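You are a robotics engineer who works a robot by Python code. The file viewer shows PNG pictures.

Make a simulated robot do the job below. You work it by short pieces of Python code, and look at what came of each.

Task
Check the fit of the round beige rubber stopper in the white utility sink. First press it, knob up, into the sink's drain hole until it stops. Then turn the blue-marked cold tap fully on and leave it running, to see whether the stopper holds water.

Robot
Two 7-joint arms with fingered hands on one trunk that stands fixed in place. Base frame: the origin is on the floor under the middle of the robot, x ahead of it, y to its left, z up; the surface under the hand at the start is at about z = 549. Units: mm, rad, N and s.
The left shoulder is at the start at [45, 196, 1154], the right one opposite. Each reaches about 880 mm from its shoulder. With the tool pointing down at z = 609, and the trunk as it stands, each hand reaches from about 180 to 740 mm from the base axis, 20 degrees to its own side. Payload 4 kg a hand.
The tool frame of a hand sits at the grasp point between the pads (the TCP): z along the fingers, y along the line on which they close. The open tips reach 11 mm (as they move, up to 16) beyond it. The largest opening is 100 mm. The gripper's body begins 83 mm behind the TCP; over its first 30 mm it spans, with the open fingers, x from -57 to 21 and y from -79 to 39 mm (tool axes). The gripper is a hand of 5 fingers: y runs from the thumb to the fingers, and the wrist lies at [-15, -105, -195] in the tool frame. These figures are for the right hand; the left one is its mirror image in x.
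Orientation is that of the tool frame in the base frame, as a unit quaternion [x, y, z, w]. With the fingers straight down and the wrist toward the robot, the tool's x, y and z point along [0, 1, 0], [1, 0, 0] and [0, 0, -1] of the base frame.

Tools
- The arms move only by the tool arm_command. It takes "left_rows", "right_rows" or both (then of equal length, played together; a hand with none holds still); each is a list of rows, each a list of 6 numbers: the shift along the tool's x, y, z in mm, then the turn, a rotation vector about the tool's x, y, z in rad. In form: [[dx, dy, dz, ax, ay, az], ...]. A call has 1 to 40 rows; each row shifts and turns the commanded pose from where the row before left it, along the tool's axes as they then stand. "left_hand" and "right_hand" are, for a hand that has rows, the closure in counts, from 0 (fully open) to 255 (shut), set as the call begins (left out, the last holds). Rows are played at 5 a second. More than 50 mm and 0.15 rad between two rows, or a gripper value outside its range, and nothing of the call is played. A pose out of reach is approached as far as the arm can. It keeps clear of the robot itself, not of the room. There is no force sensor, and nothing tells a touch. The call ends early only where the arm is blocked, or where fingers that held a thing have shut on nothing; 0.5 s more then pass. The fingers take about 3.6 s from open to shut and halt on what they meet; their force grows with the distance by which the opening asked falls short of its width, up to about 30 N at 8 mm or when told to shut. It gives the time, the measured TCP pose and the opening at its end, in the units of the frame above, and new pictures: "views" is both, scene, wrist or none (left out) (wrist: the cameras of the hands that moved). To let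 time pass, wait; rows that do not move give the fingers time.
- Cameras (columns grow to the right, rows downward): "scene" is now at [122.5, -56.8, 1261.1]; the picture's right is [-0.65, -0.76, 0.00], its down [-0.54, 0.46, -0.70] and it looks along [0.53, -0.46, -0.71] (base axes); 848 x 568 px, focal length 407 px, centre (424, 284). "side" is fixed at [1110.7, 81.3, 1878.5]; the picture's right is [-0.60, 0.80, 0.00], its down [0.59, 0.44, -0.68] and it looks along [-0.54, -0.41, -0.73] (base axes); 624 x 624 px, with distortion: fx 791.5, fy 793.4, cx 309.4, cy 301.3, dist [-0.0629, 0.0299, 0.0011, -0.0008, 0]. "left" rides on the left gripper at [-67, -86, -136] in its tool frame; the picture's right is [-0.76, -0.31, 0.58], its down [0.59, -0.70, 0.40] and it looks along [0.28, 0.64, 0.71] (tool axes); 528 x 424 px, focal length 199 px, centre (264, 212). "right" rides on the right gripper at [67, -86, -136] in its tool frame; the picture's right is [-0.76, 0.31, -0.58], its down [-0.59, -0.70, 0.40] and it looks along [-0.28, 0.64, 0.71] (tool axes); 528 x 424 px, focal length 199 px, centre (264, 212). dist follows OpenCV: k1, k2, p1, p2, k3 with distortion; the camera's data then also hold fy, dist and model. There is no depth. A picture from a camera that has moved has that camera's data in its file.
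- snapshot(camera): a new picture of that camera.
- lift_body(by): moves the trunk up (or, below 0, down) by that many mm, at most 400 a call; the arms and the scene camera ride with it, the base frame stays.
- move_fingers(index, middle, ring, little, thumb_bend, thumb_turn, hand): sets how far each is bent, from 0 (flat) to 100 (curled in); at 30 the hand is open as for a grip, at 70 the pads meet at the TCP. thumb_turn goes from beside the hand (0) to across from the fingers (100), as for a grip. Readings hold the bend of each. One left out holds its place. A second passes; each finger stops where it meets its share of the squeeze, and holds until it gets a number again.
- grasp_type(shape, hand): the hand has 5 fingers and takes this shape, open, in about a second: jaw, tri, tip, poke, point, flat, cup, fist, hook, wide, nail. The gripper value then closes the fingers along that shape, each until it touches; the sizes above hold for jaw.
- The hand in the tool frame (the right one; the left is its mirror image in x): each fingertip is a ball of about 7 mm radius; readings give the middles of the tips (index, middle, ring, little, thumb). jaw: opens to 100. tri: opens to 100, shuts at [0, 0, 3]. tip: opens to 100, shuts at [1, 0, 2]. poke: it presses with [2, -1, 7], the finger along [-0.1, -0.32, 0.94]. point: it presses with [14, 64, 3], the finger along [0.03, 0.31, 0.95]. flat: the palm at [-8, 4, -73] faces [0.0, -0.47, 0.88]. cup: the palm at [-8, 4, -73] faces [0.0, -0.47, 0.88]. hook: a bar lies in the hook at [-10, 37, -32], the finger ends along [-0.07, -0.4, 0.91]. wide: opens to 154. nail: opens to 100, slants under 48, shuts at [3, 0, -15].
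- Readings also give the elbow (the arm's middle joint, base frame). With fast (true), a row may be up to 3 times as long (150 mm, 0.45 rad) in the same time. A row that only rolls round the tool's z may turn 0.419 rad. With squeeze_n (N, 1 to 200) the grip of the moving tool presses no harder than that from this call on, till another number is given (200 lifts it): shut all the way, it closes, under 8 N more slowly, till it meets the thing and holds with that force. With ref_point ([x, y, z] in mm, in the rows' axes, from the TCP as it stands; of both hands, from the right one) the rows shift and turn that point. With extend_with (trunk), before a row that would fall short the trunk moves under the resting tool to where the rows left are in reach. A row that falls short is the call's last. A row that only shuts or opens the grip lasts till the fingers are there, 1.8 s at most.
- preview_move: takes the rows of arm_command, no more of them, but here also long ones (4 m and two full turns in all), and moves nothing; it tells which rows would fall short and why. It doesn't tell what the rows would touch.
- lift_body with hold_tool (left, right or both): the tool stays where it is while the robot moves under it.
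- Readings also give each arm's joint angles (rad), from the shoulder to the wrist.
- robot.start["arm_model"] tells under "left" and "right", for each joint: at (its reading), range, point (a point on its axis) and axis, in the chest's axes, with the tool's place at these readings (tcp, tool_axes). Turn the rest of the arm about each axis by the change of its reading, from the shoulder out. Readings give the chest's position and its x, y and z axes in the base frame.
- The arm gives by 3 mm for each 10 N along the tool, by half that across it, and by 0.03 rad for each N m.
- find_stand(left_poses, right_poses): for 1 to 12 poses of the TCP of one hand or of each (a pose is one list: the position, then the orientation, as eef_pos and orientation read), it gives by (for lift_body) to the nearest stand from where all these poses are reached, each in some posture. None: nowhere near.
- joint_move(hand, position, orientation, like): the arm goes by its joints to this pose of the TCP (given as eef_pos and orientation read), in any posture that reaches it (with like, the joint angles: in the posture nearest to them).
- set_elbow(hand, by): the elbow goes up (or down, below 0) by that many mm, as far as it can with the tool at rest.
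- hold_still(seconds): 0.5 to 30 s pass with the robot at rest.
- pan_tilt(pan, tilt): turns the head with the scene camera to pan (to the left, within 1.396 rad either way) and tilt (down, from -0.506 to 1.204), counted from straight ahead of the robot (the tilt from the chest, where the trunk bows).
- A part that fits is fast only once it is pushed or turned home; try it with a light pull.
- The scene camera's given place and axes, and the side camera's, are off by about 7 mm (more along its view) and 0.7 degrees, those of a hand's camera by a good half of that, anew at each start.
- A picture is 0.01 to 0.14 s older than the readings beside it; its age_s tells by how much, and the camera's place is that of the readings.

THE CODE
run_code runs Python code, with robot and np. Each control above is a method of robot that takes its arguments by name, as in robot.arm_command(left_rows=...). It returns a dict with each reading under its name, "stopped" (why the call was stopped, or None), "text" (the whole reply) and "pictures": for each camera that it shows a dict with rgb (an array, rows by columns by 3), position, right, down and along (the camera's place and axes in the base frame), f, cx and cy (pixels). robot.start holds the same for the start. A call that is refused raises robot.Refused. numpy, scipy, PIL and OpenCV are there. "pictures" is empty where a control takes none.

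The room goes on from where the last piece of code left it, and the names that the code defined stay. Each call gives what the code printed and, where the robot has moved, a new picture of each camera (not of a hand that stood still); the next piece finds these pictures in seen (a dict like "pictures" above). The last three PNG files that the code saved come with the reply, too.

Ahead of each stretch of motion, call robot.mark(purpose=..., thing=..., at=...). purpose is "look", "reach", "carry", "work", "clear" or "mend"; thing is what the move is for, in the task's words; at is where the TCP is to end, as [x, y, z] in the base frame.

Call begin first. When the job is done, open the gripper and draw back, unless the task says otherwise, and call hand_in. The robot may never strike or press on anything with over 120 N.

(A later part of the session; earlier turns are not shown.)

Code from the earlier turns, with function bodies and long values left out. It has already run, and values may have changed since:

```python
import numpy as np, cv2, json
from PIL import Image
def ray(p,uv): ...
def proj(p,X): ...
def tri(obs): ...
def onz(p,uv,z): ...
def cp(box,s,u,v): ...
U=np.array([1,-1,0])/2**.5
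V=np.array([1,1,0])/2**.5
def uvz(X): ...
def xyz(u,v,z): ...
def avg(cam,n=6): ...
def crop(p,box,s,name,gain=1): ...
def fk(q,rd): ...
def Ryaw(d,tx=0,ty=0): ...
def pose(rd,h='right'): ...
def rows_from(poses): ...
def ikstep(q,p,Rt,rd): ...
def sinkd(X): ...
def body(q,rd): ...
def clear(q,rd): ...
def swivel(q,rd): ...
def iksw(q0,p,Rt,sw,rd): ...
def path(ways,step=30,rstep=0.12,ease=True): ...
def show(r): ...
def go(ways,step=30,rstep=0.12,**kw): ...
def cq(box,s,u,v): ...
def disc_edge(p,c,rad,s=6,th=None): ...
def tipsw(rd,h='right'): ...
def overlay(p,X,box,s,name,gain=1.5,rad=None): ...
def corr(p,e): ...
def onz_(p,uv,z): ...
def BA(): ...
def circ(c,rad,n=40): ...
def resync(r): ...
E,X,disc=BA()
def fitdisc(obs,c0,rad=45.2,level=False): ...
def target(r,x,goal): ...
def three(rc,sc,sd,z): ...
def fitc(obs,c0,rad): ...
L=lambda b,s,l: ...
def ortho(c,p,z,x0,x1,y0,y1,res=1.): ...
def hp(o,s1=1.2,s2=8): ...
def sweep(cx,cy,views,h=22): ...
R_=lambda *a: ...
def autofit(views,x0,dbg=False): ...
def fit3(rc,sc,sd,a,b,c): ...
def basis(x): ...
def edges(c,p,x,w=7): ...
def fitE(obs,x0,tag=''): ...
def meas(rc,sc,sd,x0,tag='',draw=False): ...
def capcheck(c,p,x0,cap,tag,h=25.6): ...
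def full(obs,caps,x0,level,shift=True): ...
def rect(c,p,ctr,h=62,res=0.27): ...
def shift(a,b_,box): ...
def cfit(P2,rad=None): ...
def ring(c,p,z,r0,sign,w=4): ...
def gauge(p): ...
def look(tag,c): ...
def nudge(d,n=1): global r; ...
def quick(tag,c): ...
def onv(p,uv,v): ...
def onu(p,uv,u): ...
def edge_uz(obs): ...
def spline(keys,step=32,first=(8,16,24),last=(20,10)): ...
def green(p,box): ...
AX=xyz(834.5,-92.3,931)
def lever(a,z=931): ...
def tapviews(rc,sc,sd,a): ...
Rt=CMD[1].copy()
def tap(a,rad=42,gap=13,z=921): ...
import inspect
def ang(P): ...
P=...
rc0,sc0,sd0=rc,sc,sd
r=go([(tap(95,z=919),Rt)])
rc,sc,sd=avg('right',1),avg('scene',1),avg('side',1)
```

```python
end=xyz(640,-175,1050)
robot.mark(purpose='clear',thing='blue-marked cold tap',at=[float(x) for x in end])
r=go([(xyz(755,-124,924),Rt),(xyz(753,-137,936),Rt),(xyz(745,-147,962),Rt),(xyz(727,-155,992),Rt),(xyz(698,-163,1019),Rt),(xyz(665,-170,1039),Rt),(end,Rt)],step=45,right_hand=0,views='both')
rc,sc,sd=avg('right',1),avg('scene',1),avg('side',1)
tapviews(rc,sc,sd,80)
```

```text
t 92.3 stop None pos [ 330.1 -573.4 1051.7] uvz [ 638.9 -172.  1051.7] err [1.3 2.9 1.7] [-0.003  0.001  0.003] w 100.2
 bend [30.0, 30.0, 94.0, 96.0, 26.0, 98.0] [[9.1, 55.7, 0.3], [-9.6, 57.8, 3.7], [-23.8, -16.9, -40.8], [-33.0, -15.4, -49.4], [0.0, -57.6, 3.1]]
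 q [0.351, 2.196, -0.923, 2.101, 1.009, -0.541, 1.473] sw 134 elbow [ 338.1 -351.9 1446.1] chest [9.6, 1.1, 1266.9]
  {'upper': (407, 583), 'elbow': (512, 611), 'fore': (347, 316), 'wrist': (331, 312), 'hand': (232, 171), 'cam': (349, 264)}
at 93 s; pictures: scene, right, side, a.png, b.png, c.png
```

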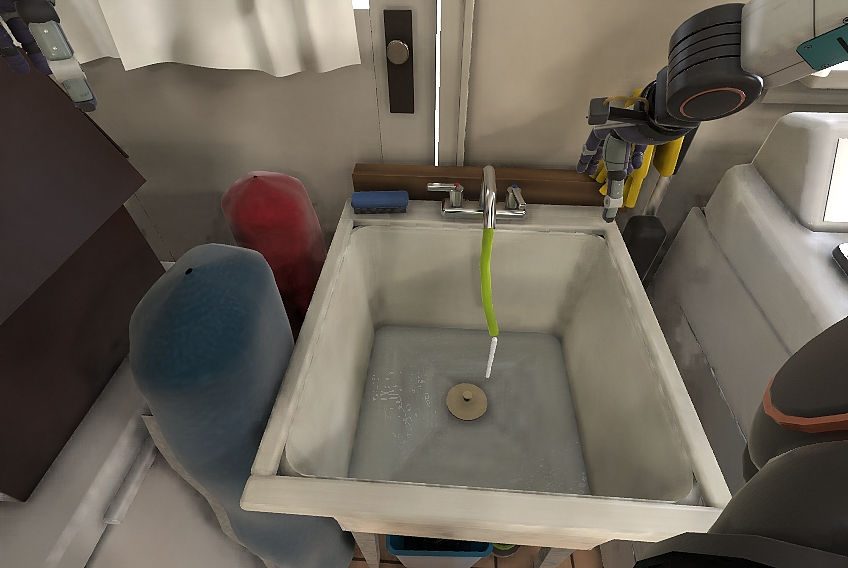

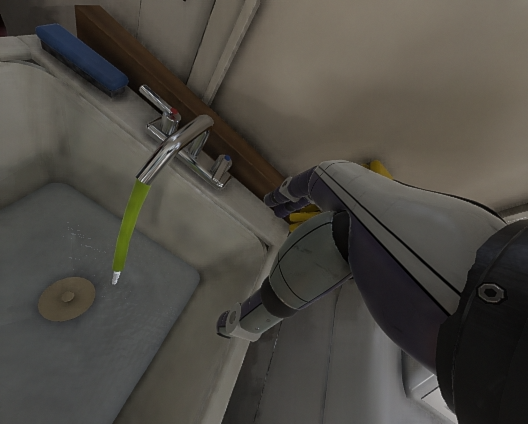

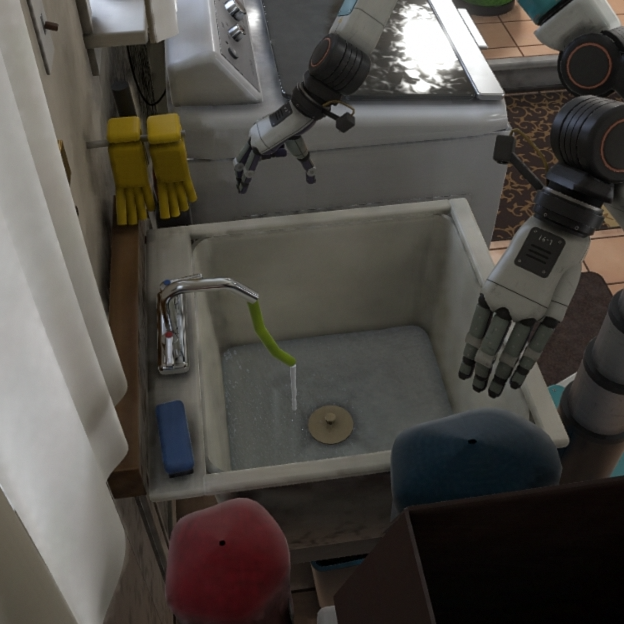

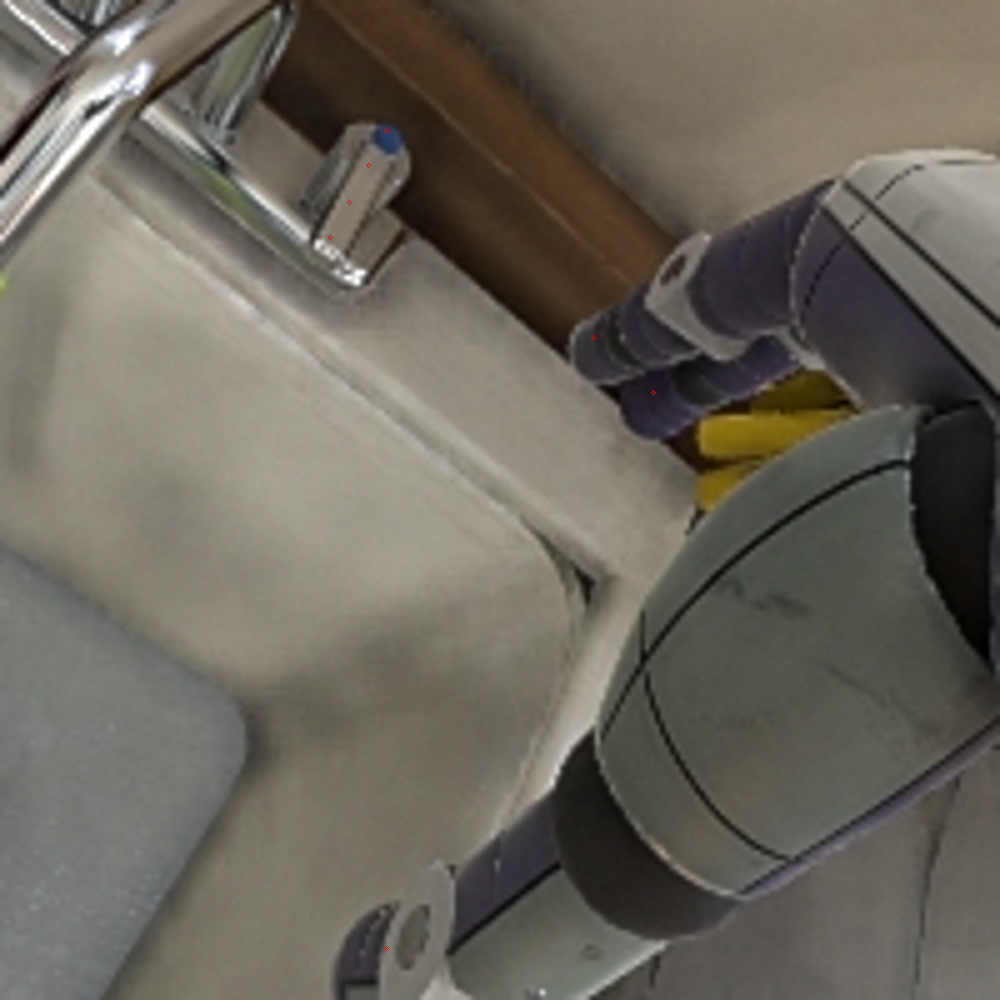

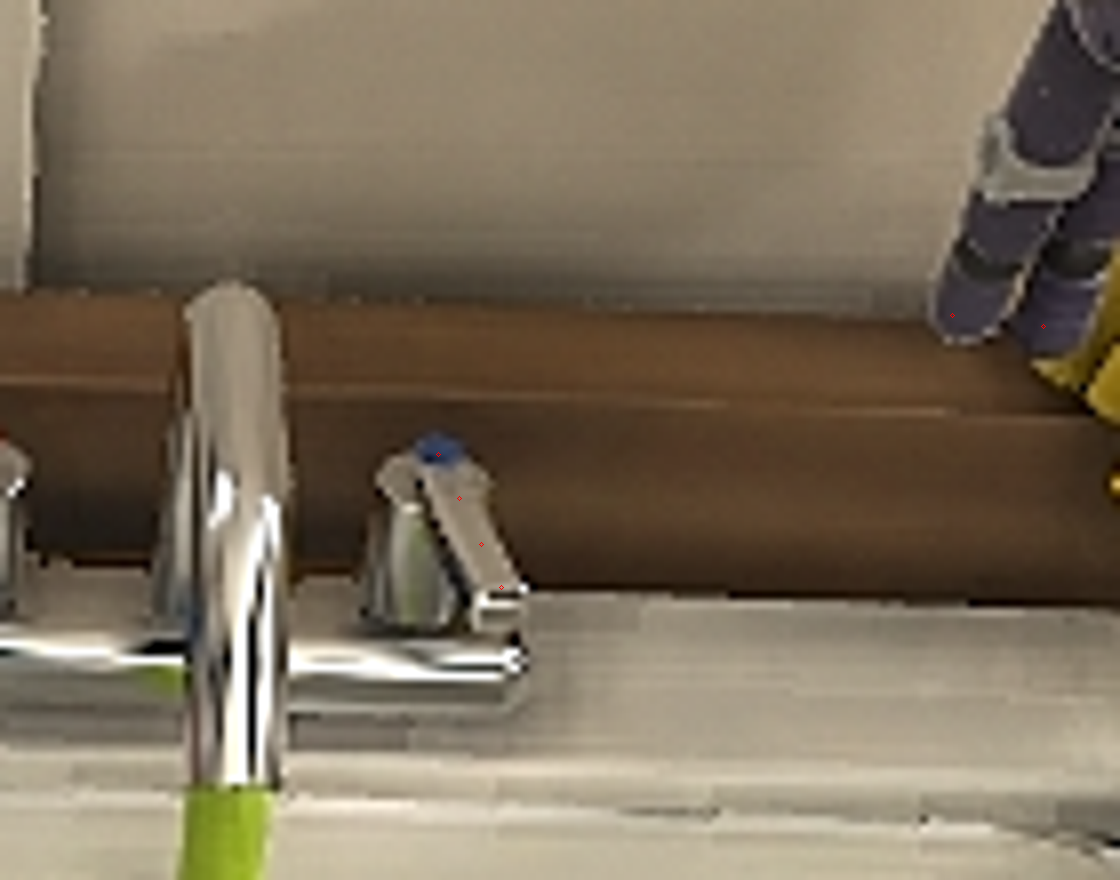

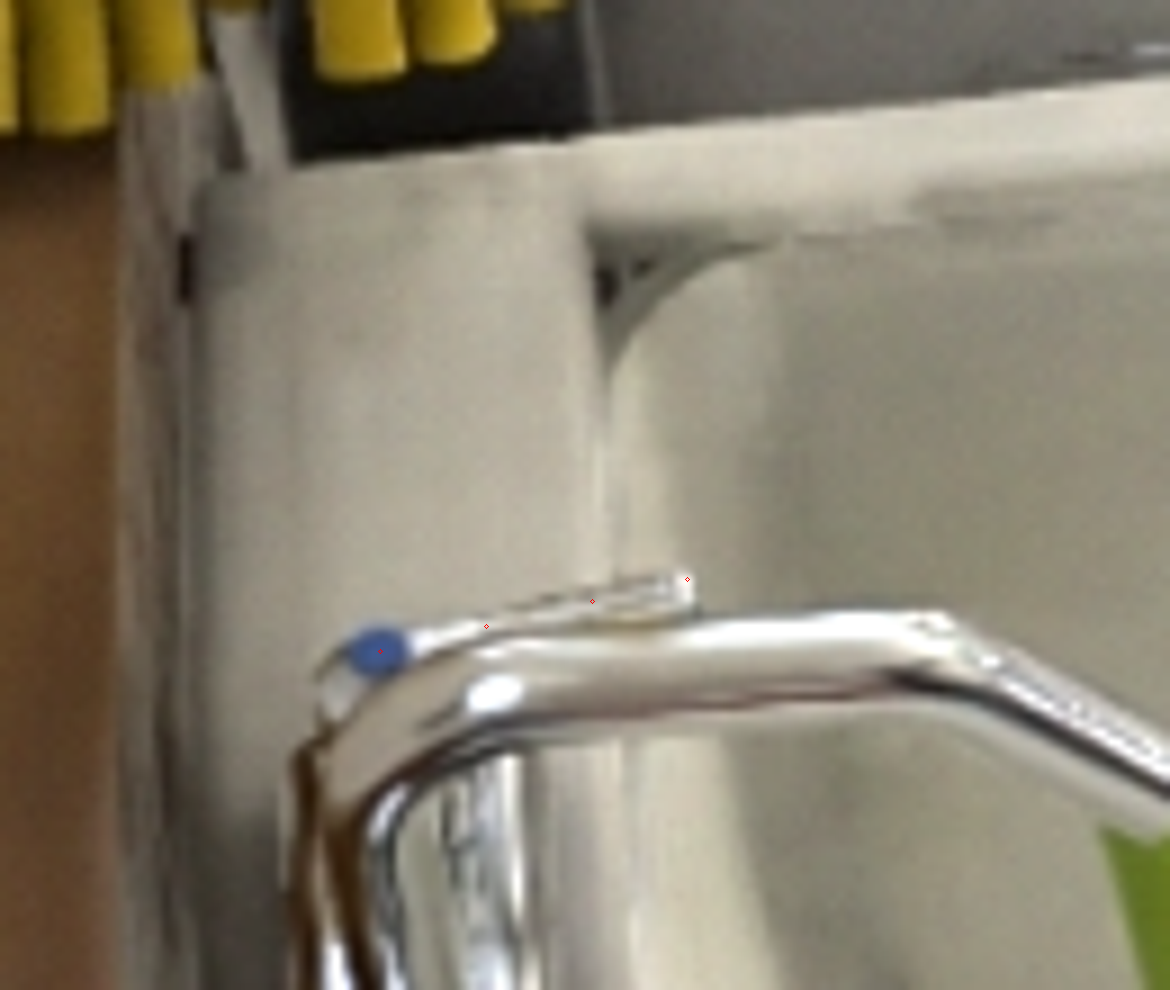

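```python
rc1,sc1,sd1=rc,sc,sd
r=robot.hold_still(seconds=8)
rc,sc,sd=avg('right',1),avg('scene',1),avg('side',1)
def pair(a,b,box,s,name,g):
    A=crop(a,box,s,'/tmp/t1.jpg',g);B=crop(b,box,s,'/tmp/t2.jpg',g)
    Image.fromarray(np.hstack([np.array(A),np.array(B)])).save(name)
pair(sc1,sc,(340,300,600,500),3,'a.png',1.4)
pair(sd1,sd,(205,305,465,485),3,'b.png',1.9)
pair(rc1,rc,(0,170,210,380),4,'c.png',1.9)
try: print(meas(rc,sc,sd,[383.9,-415.3,556,0,0]))
except Exception as e: print(e)
```

```text
all [ 384.  -415.6  556.9] [0.1 1.2] [15, 93, 31] 0.19 | hand [ 385.7 -416.5  537.7] [-5.5 11.3] [15] 0.03 | fixed [ 384.  -415.4  557. ] [0.1 1.4] [93, 31] 0.2 | 
[ 3.84022718e+02 -4.15555988e+02  5.56891516e+02  2.00276067e-03
  2.10542661e-02]
at 102 s; pictures: scene, side, a.png, b.png, c.png
```

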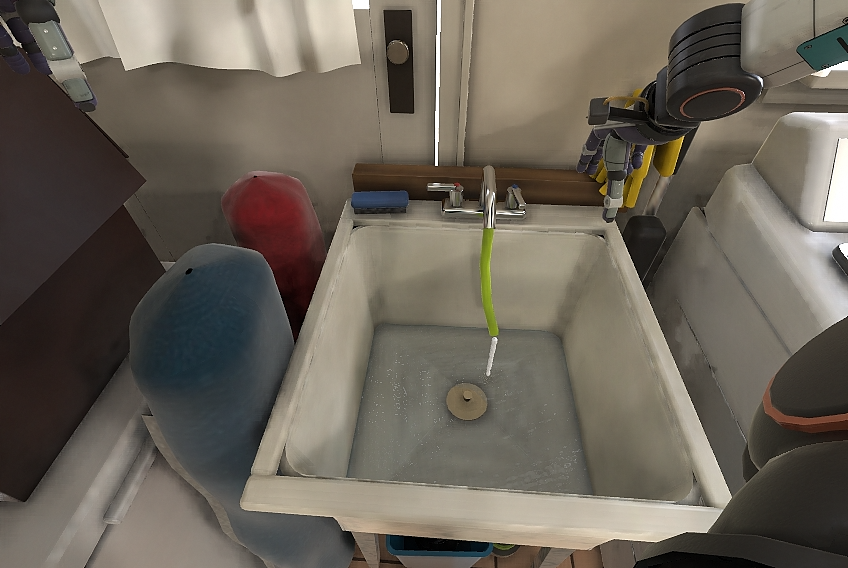

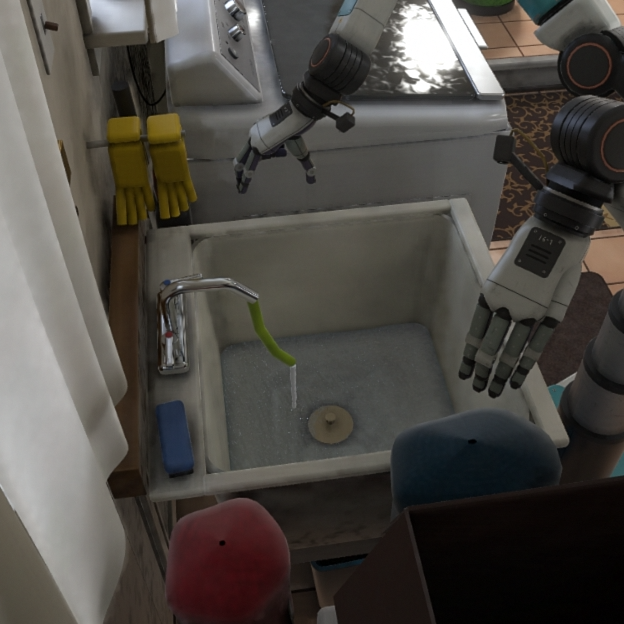

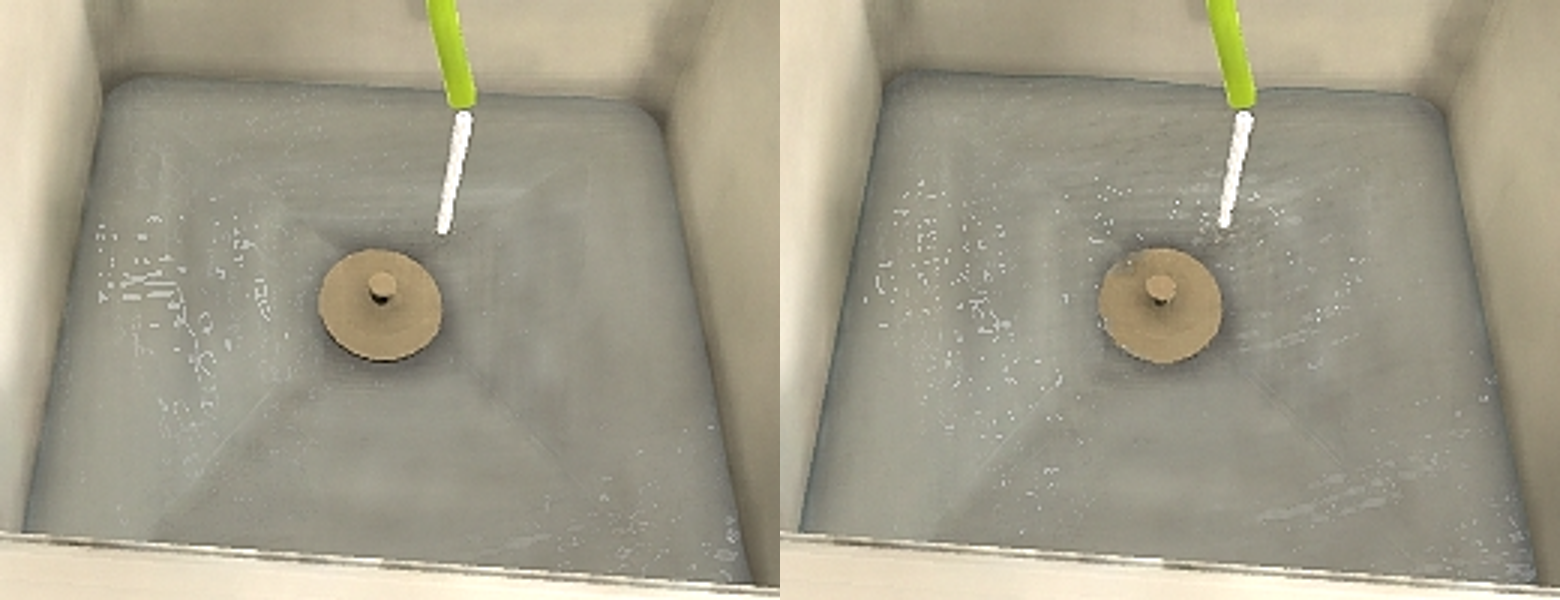

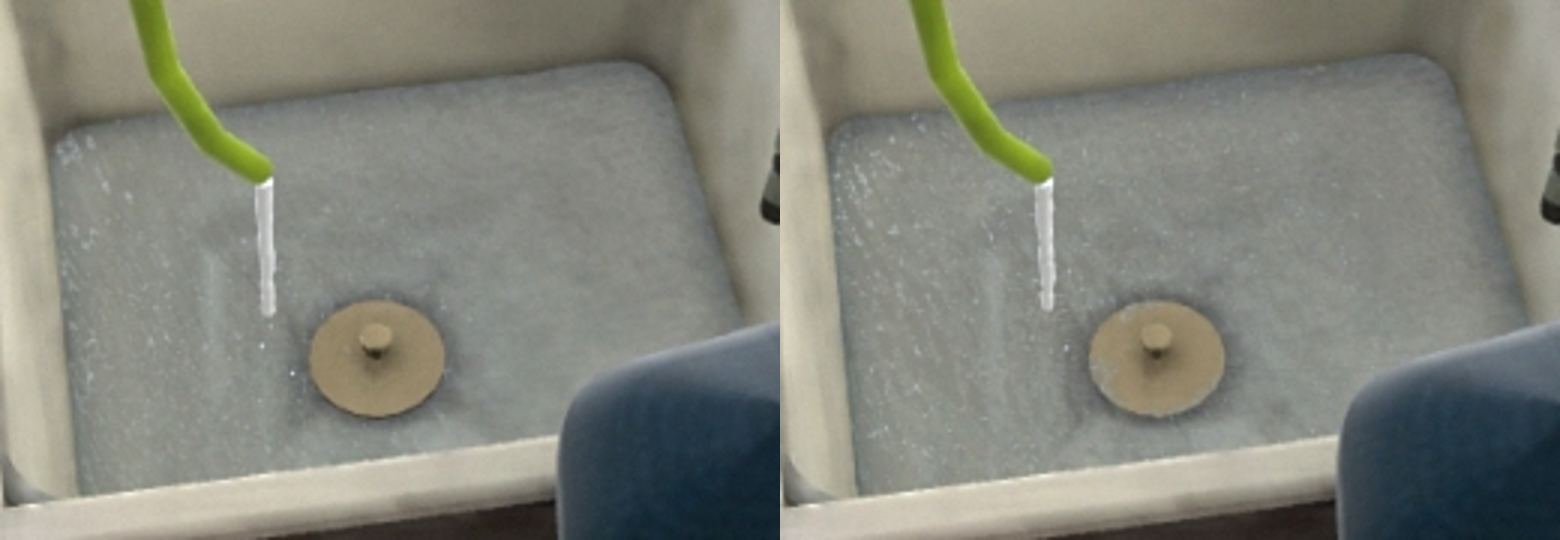

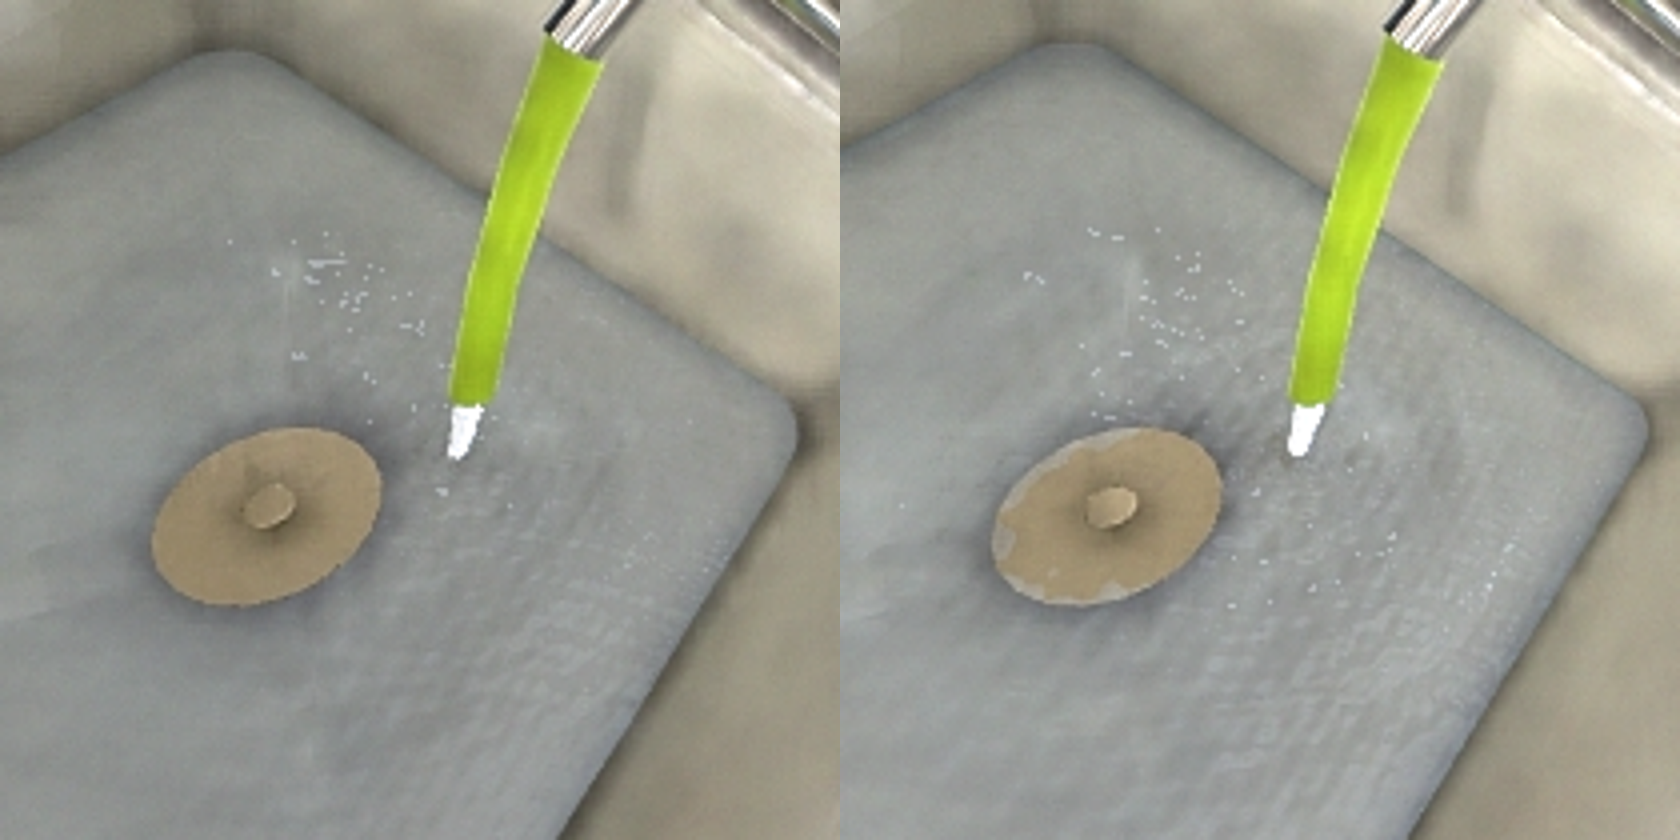

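```python
rc2,sc2,sd2=rc,sc,sd
r=robot.hold_still(seconds=8)
rc,sc,sd=avg('right',1),avg('scene',1),avg('side',1)
pair(sc2,sc,(340,300,600,500),3,'a.png',1.4)
pair(sd2,sd,(205,305,465,485),3,'b.png',1.9)
pair(sd0,sd,(145,255,225,355),8,'c.png',1.9)
```

```text
at 112 s; pictures: scene, side, a.png, b.png, c.png
```

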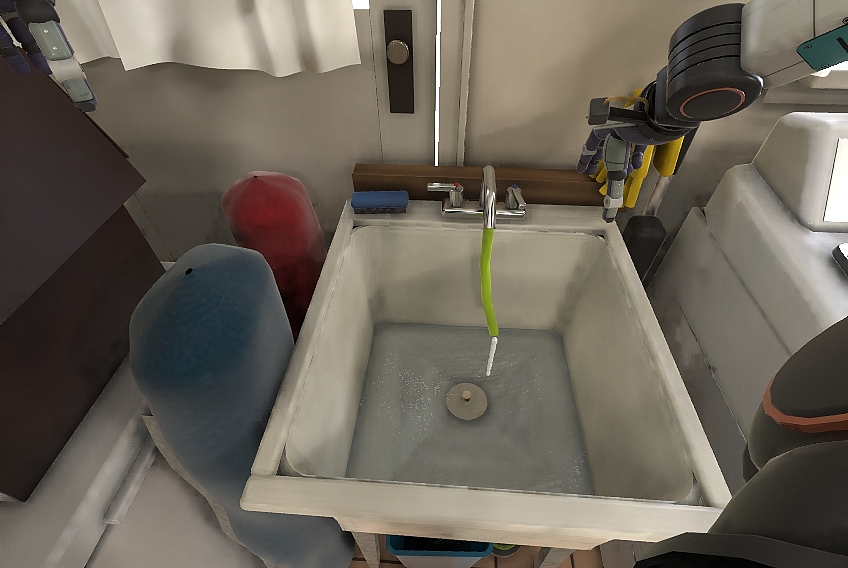

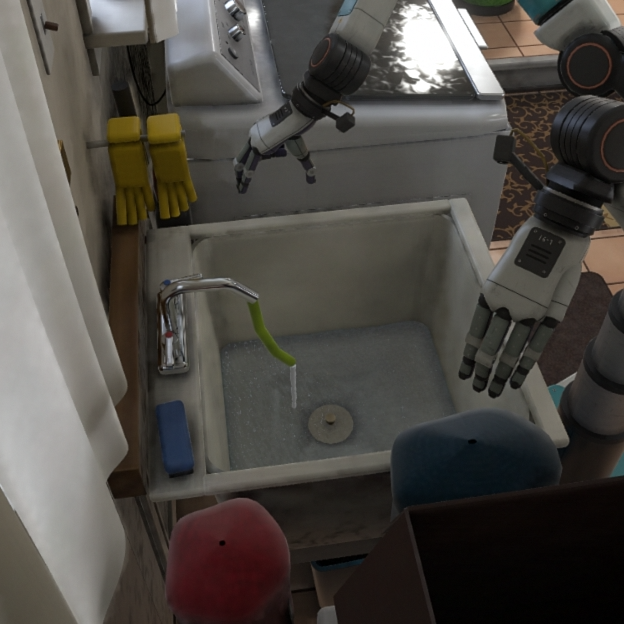

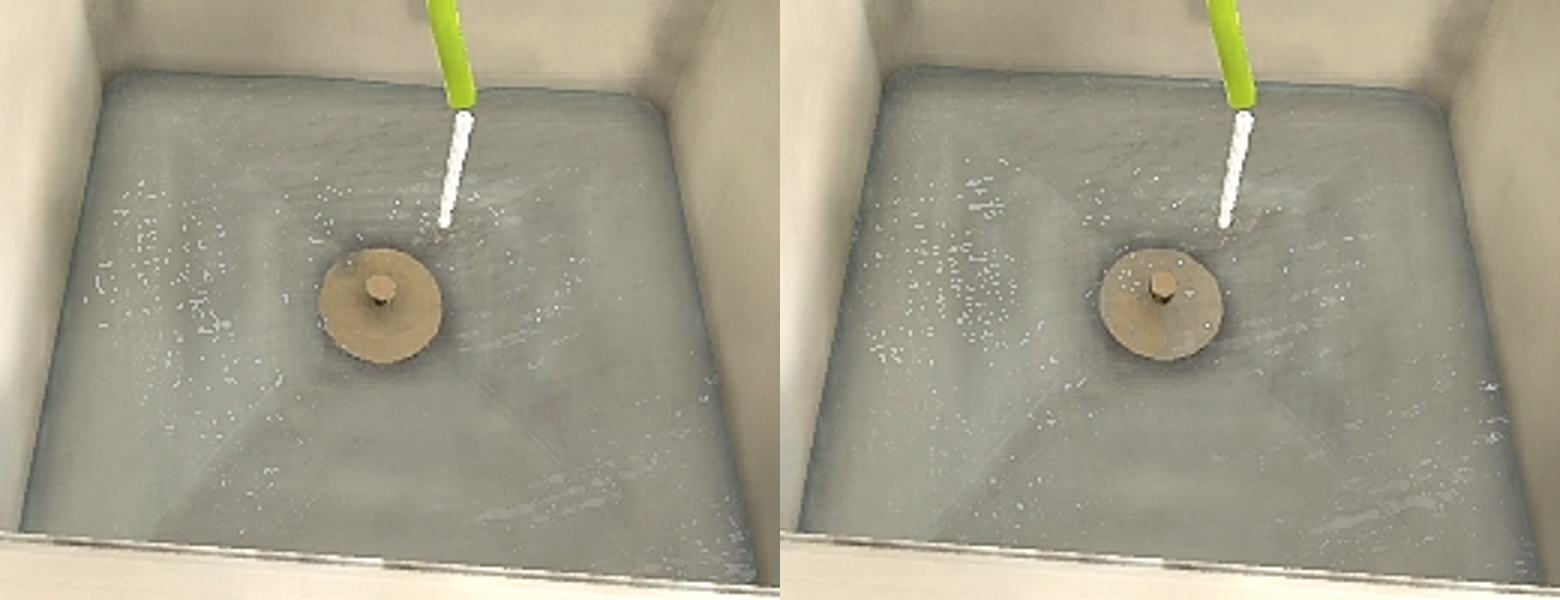

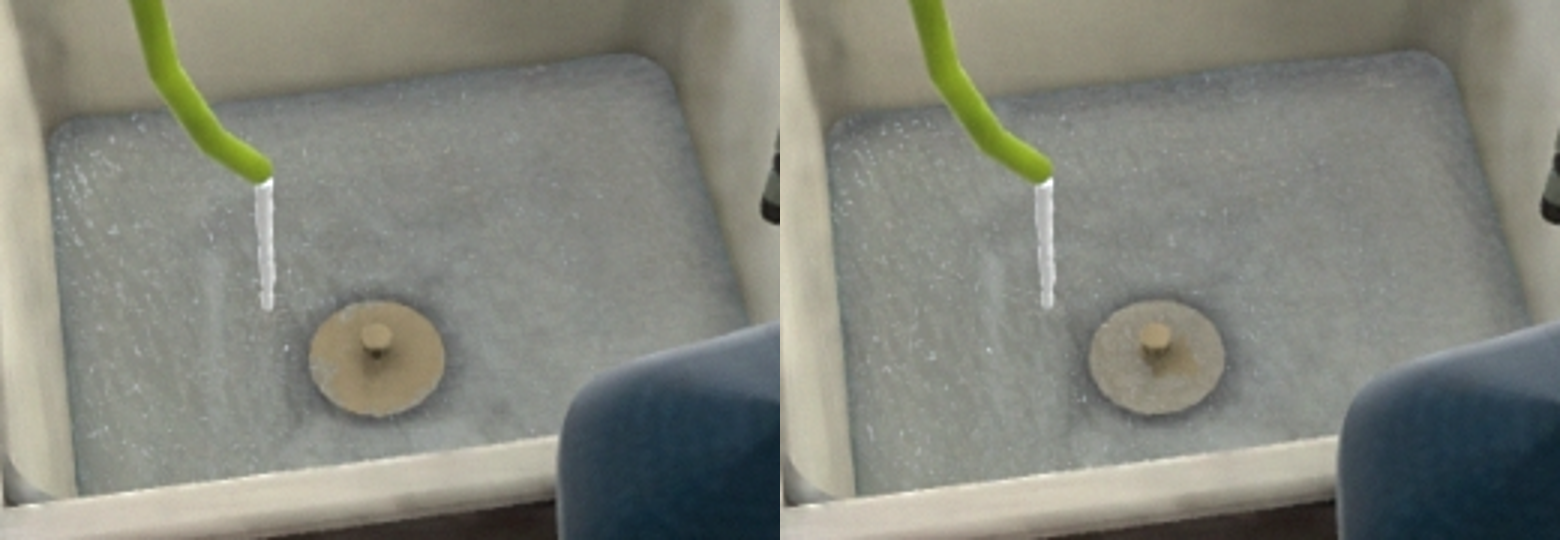

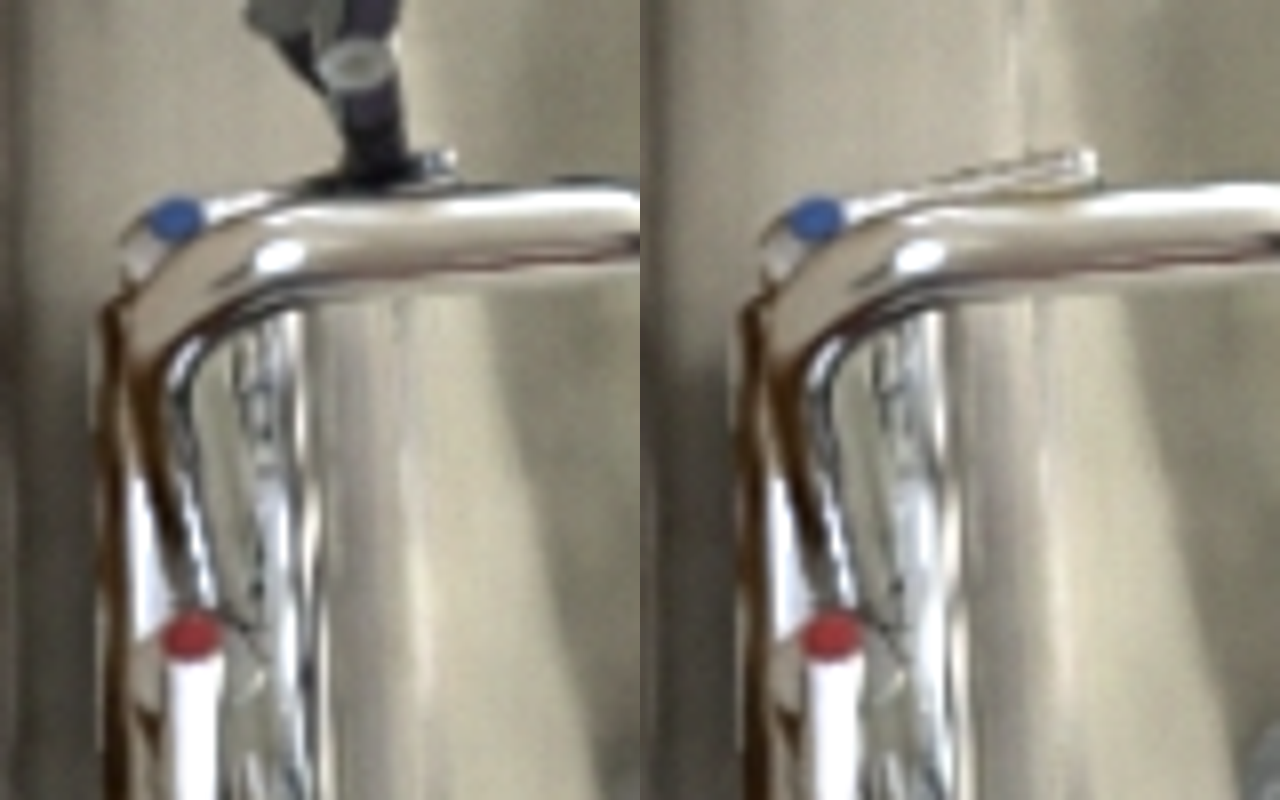

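```python
rc3,sc3,sd3=rc,sc,sd
def strip(L,box,s,g):
    out=[]
    for p in L:
        A=np.array(crop(p,box,s,'/tmp/t1.jpg',g)).copy()
        A[::5*s,::3]=(255,0,0);A[::3,::5*s]=(255,0,0)
        out.append(A)
    return np.hstack(out)
Image.fromarray(strip([sd0,sd1,sd2,sd3],(303,398,359,452),8,2.0)).save('a.png')
Image.fromarray(strip([sc1,sc2,sc3],(442,377,492,427),10,1.5)).save('b.png')
Image.fromarray(strip([rc1,rc2,rc3],(32,268,102,328),8,2.0)).save('c.png')
for L in ([sc1,sc2,sc3],[rc1,rc2,rc3]):
    for p in L: print(np.round(p['position'],2),np.round(p['along'],4))
```

```text
[ 103.6  -56.8 1373.3] [ 0.532  -0.4574 -0.7126]
[ 103.6  -56.8 1373.3] [ 0.532  -0.4574 -0.7125]
[ 103.6  -56.8 1373.3] [ 0.532  -0.4575 -0.7125]
[ 308.7 -467.  1186.1] [ 0.2928 -0.6407 -0.7098]
[ 308.7 -467.  1186.1] [ 0.2928 -0.6408 -0.7097]
[ 308.7 -467.  1186.1] [ 0.2927 -0.6409 -0.7097]
at 112 s; pictures: a.png, b.png, c.png
```

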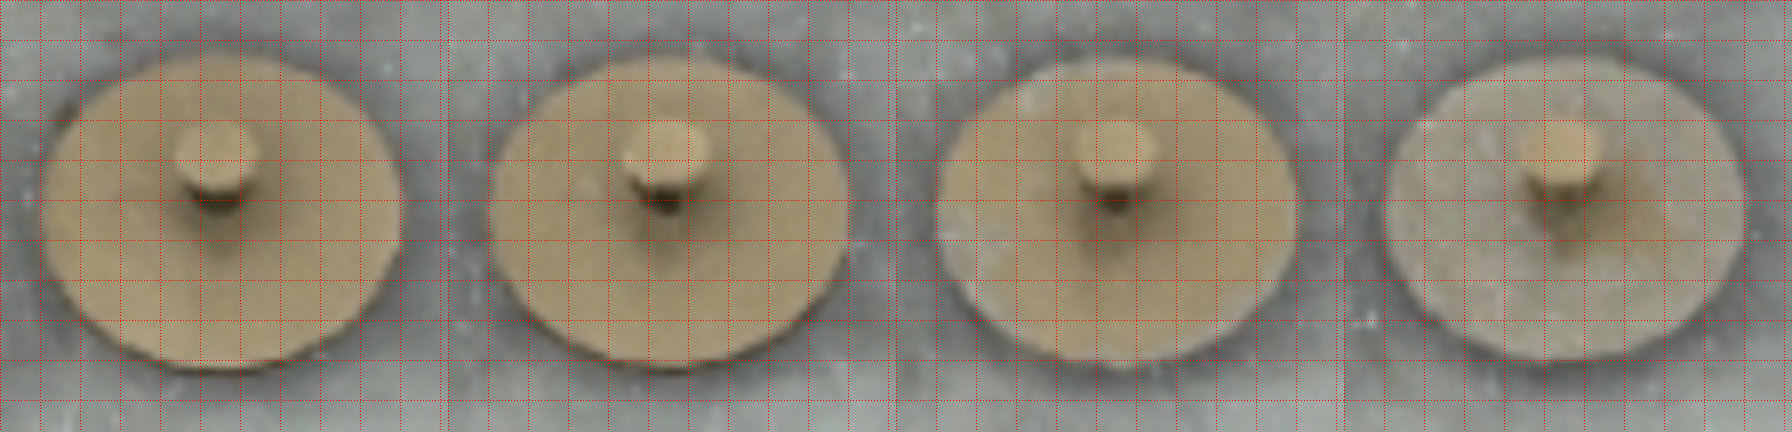

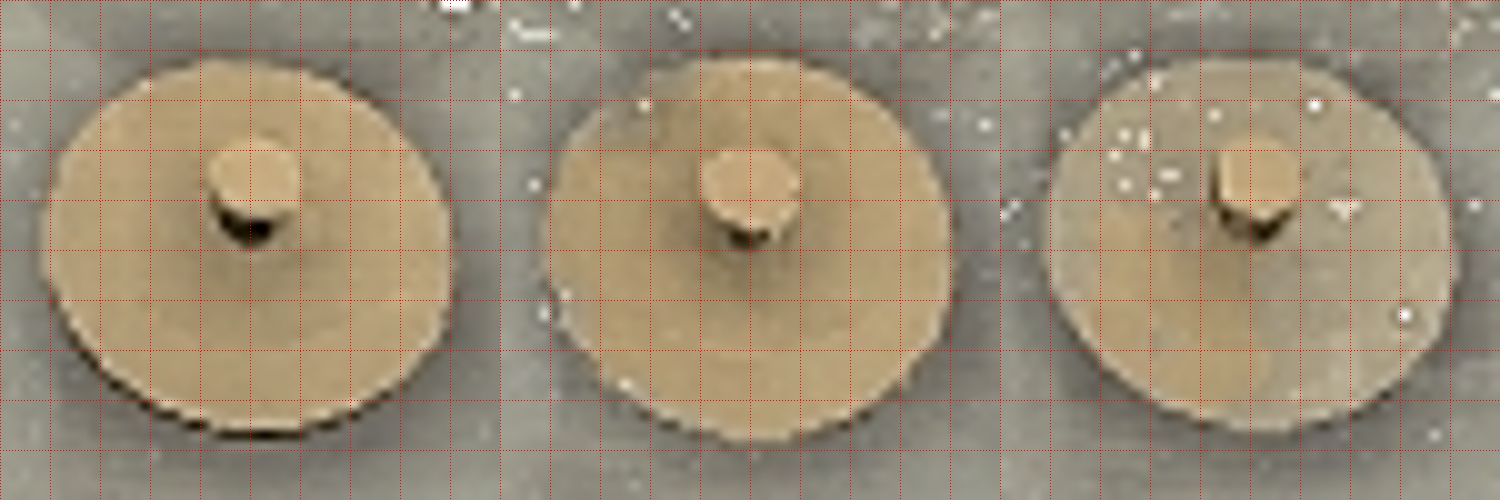

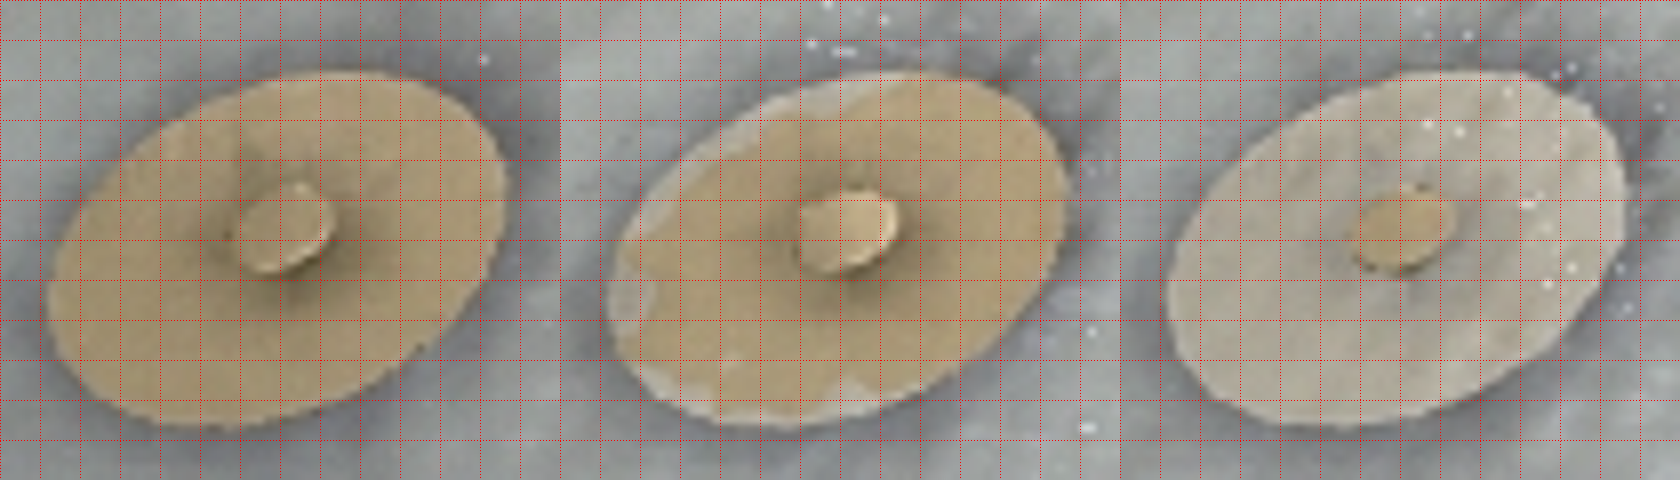

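Request:
hand_in()

```text
Handed in.
```

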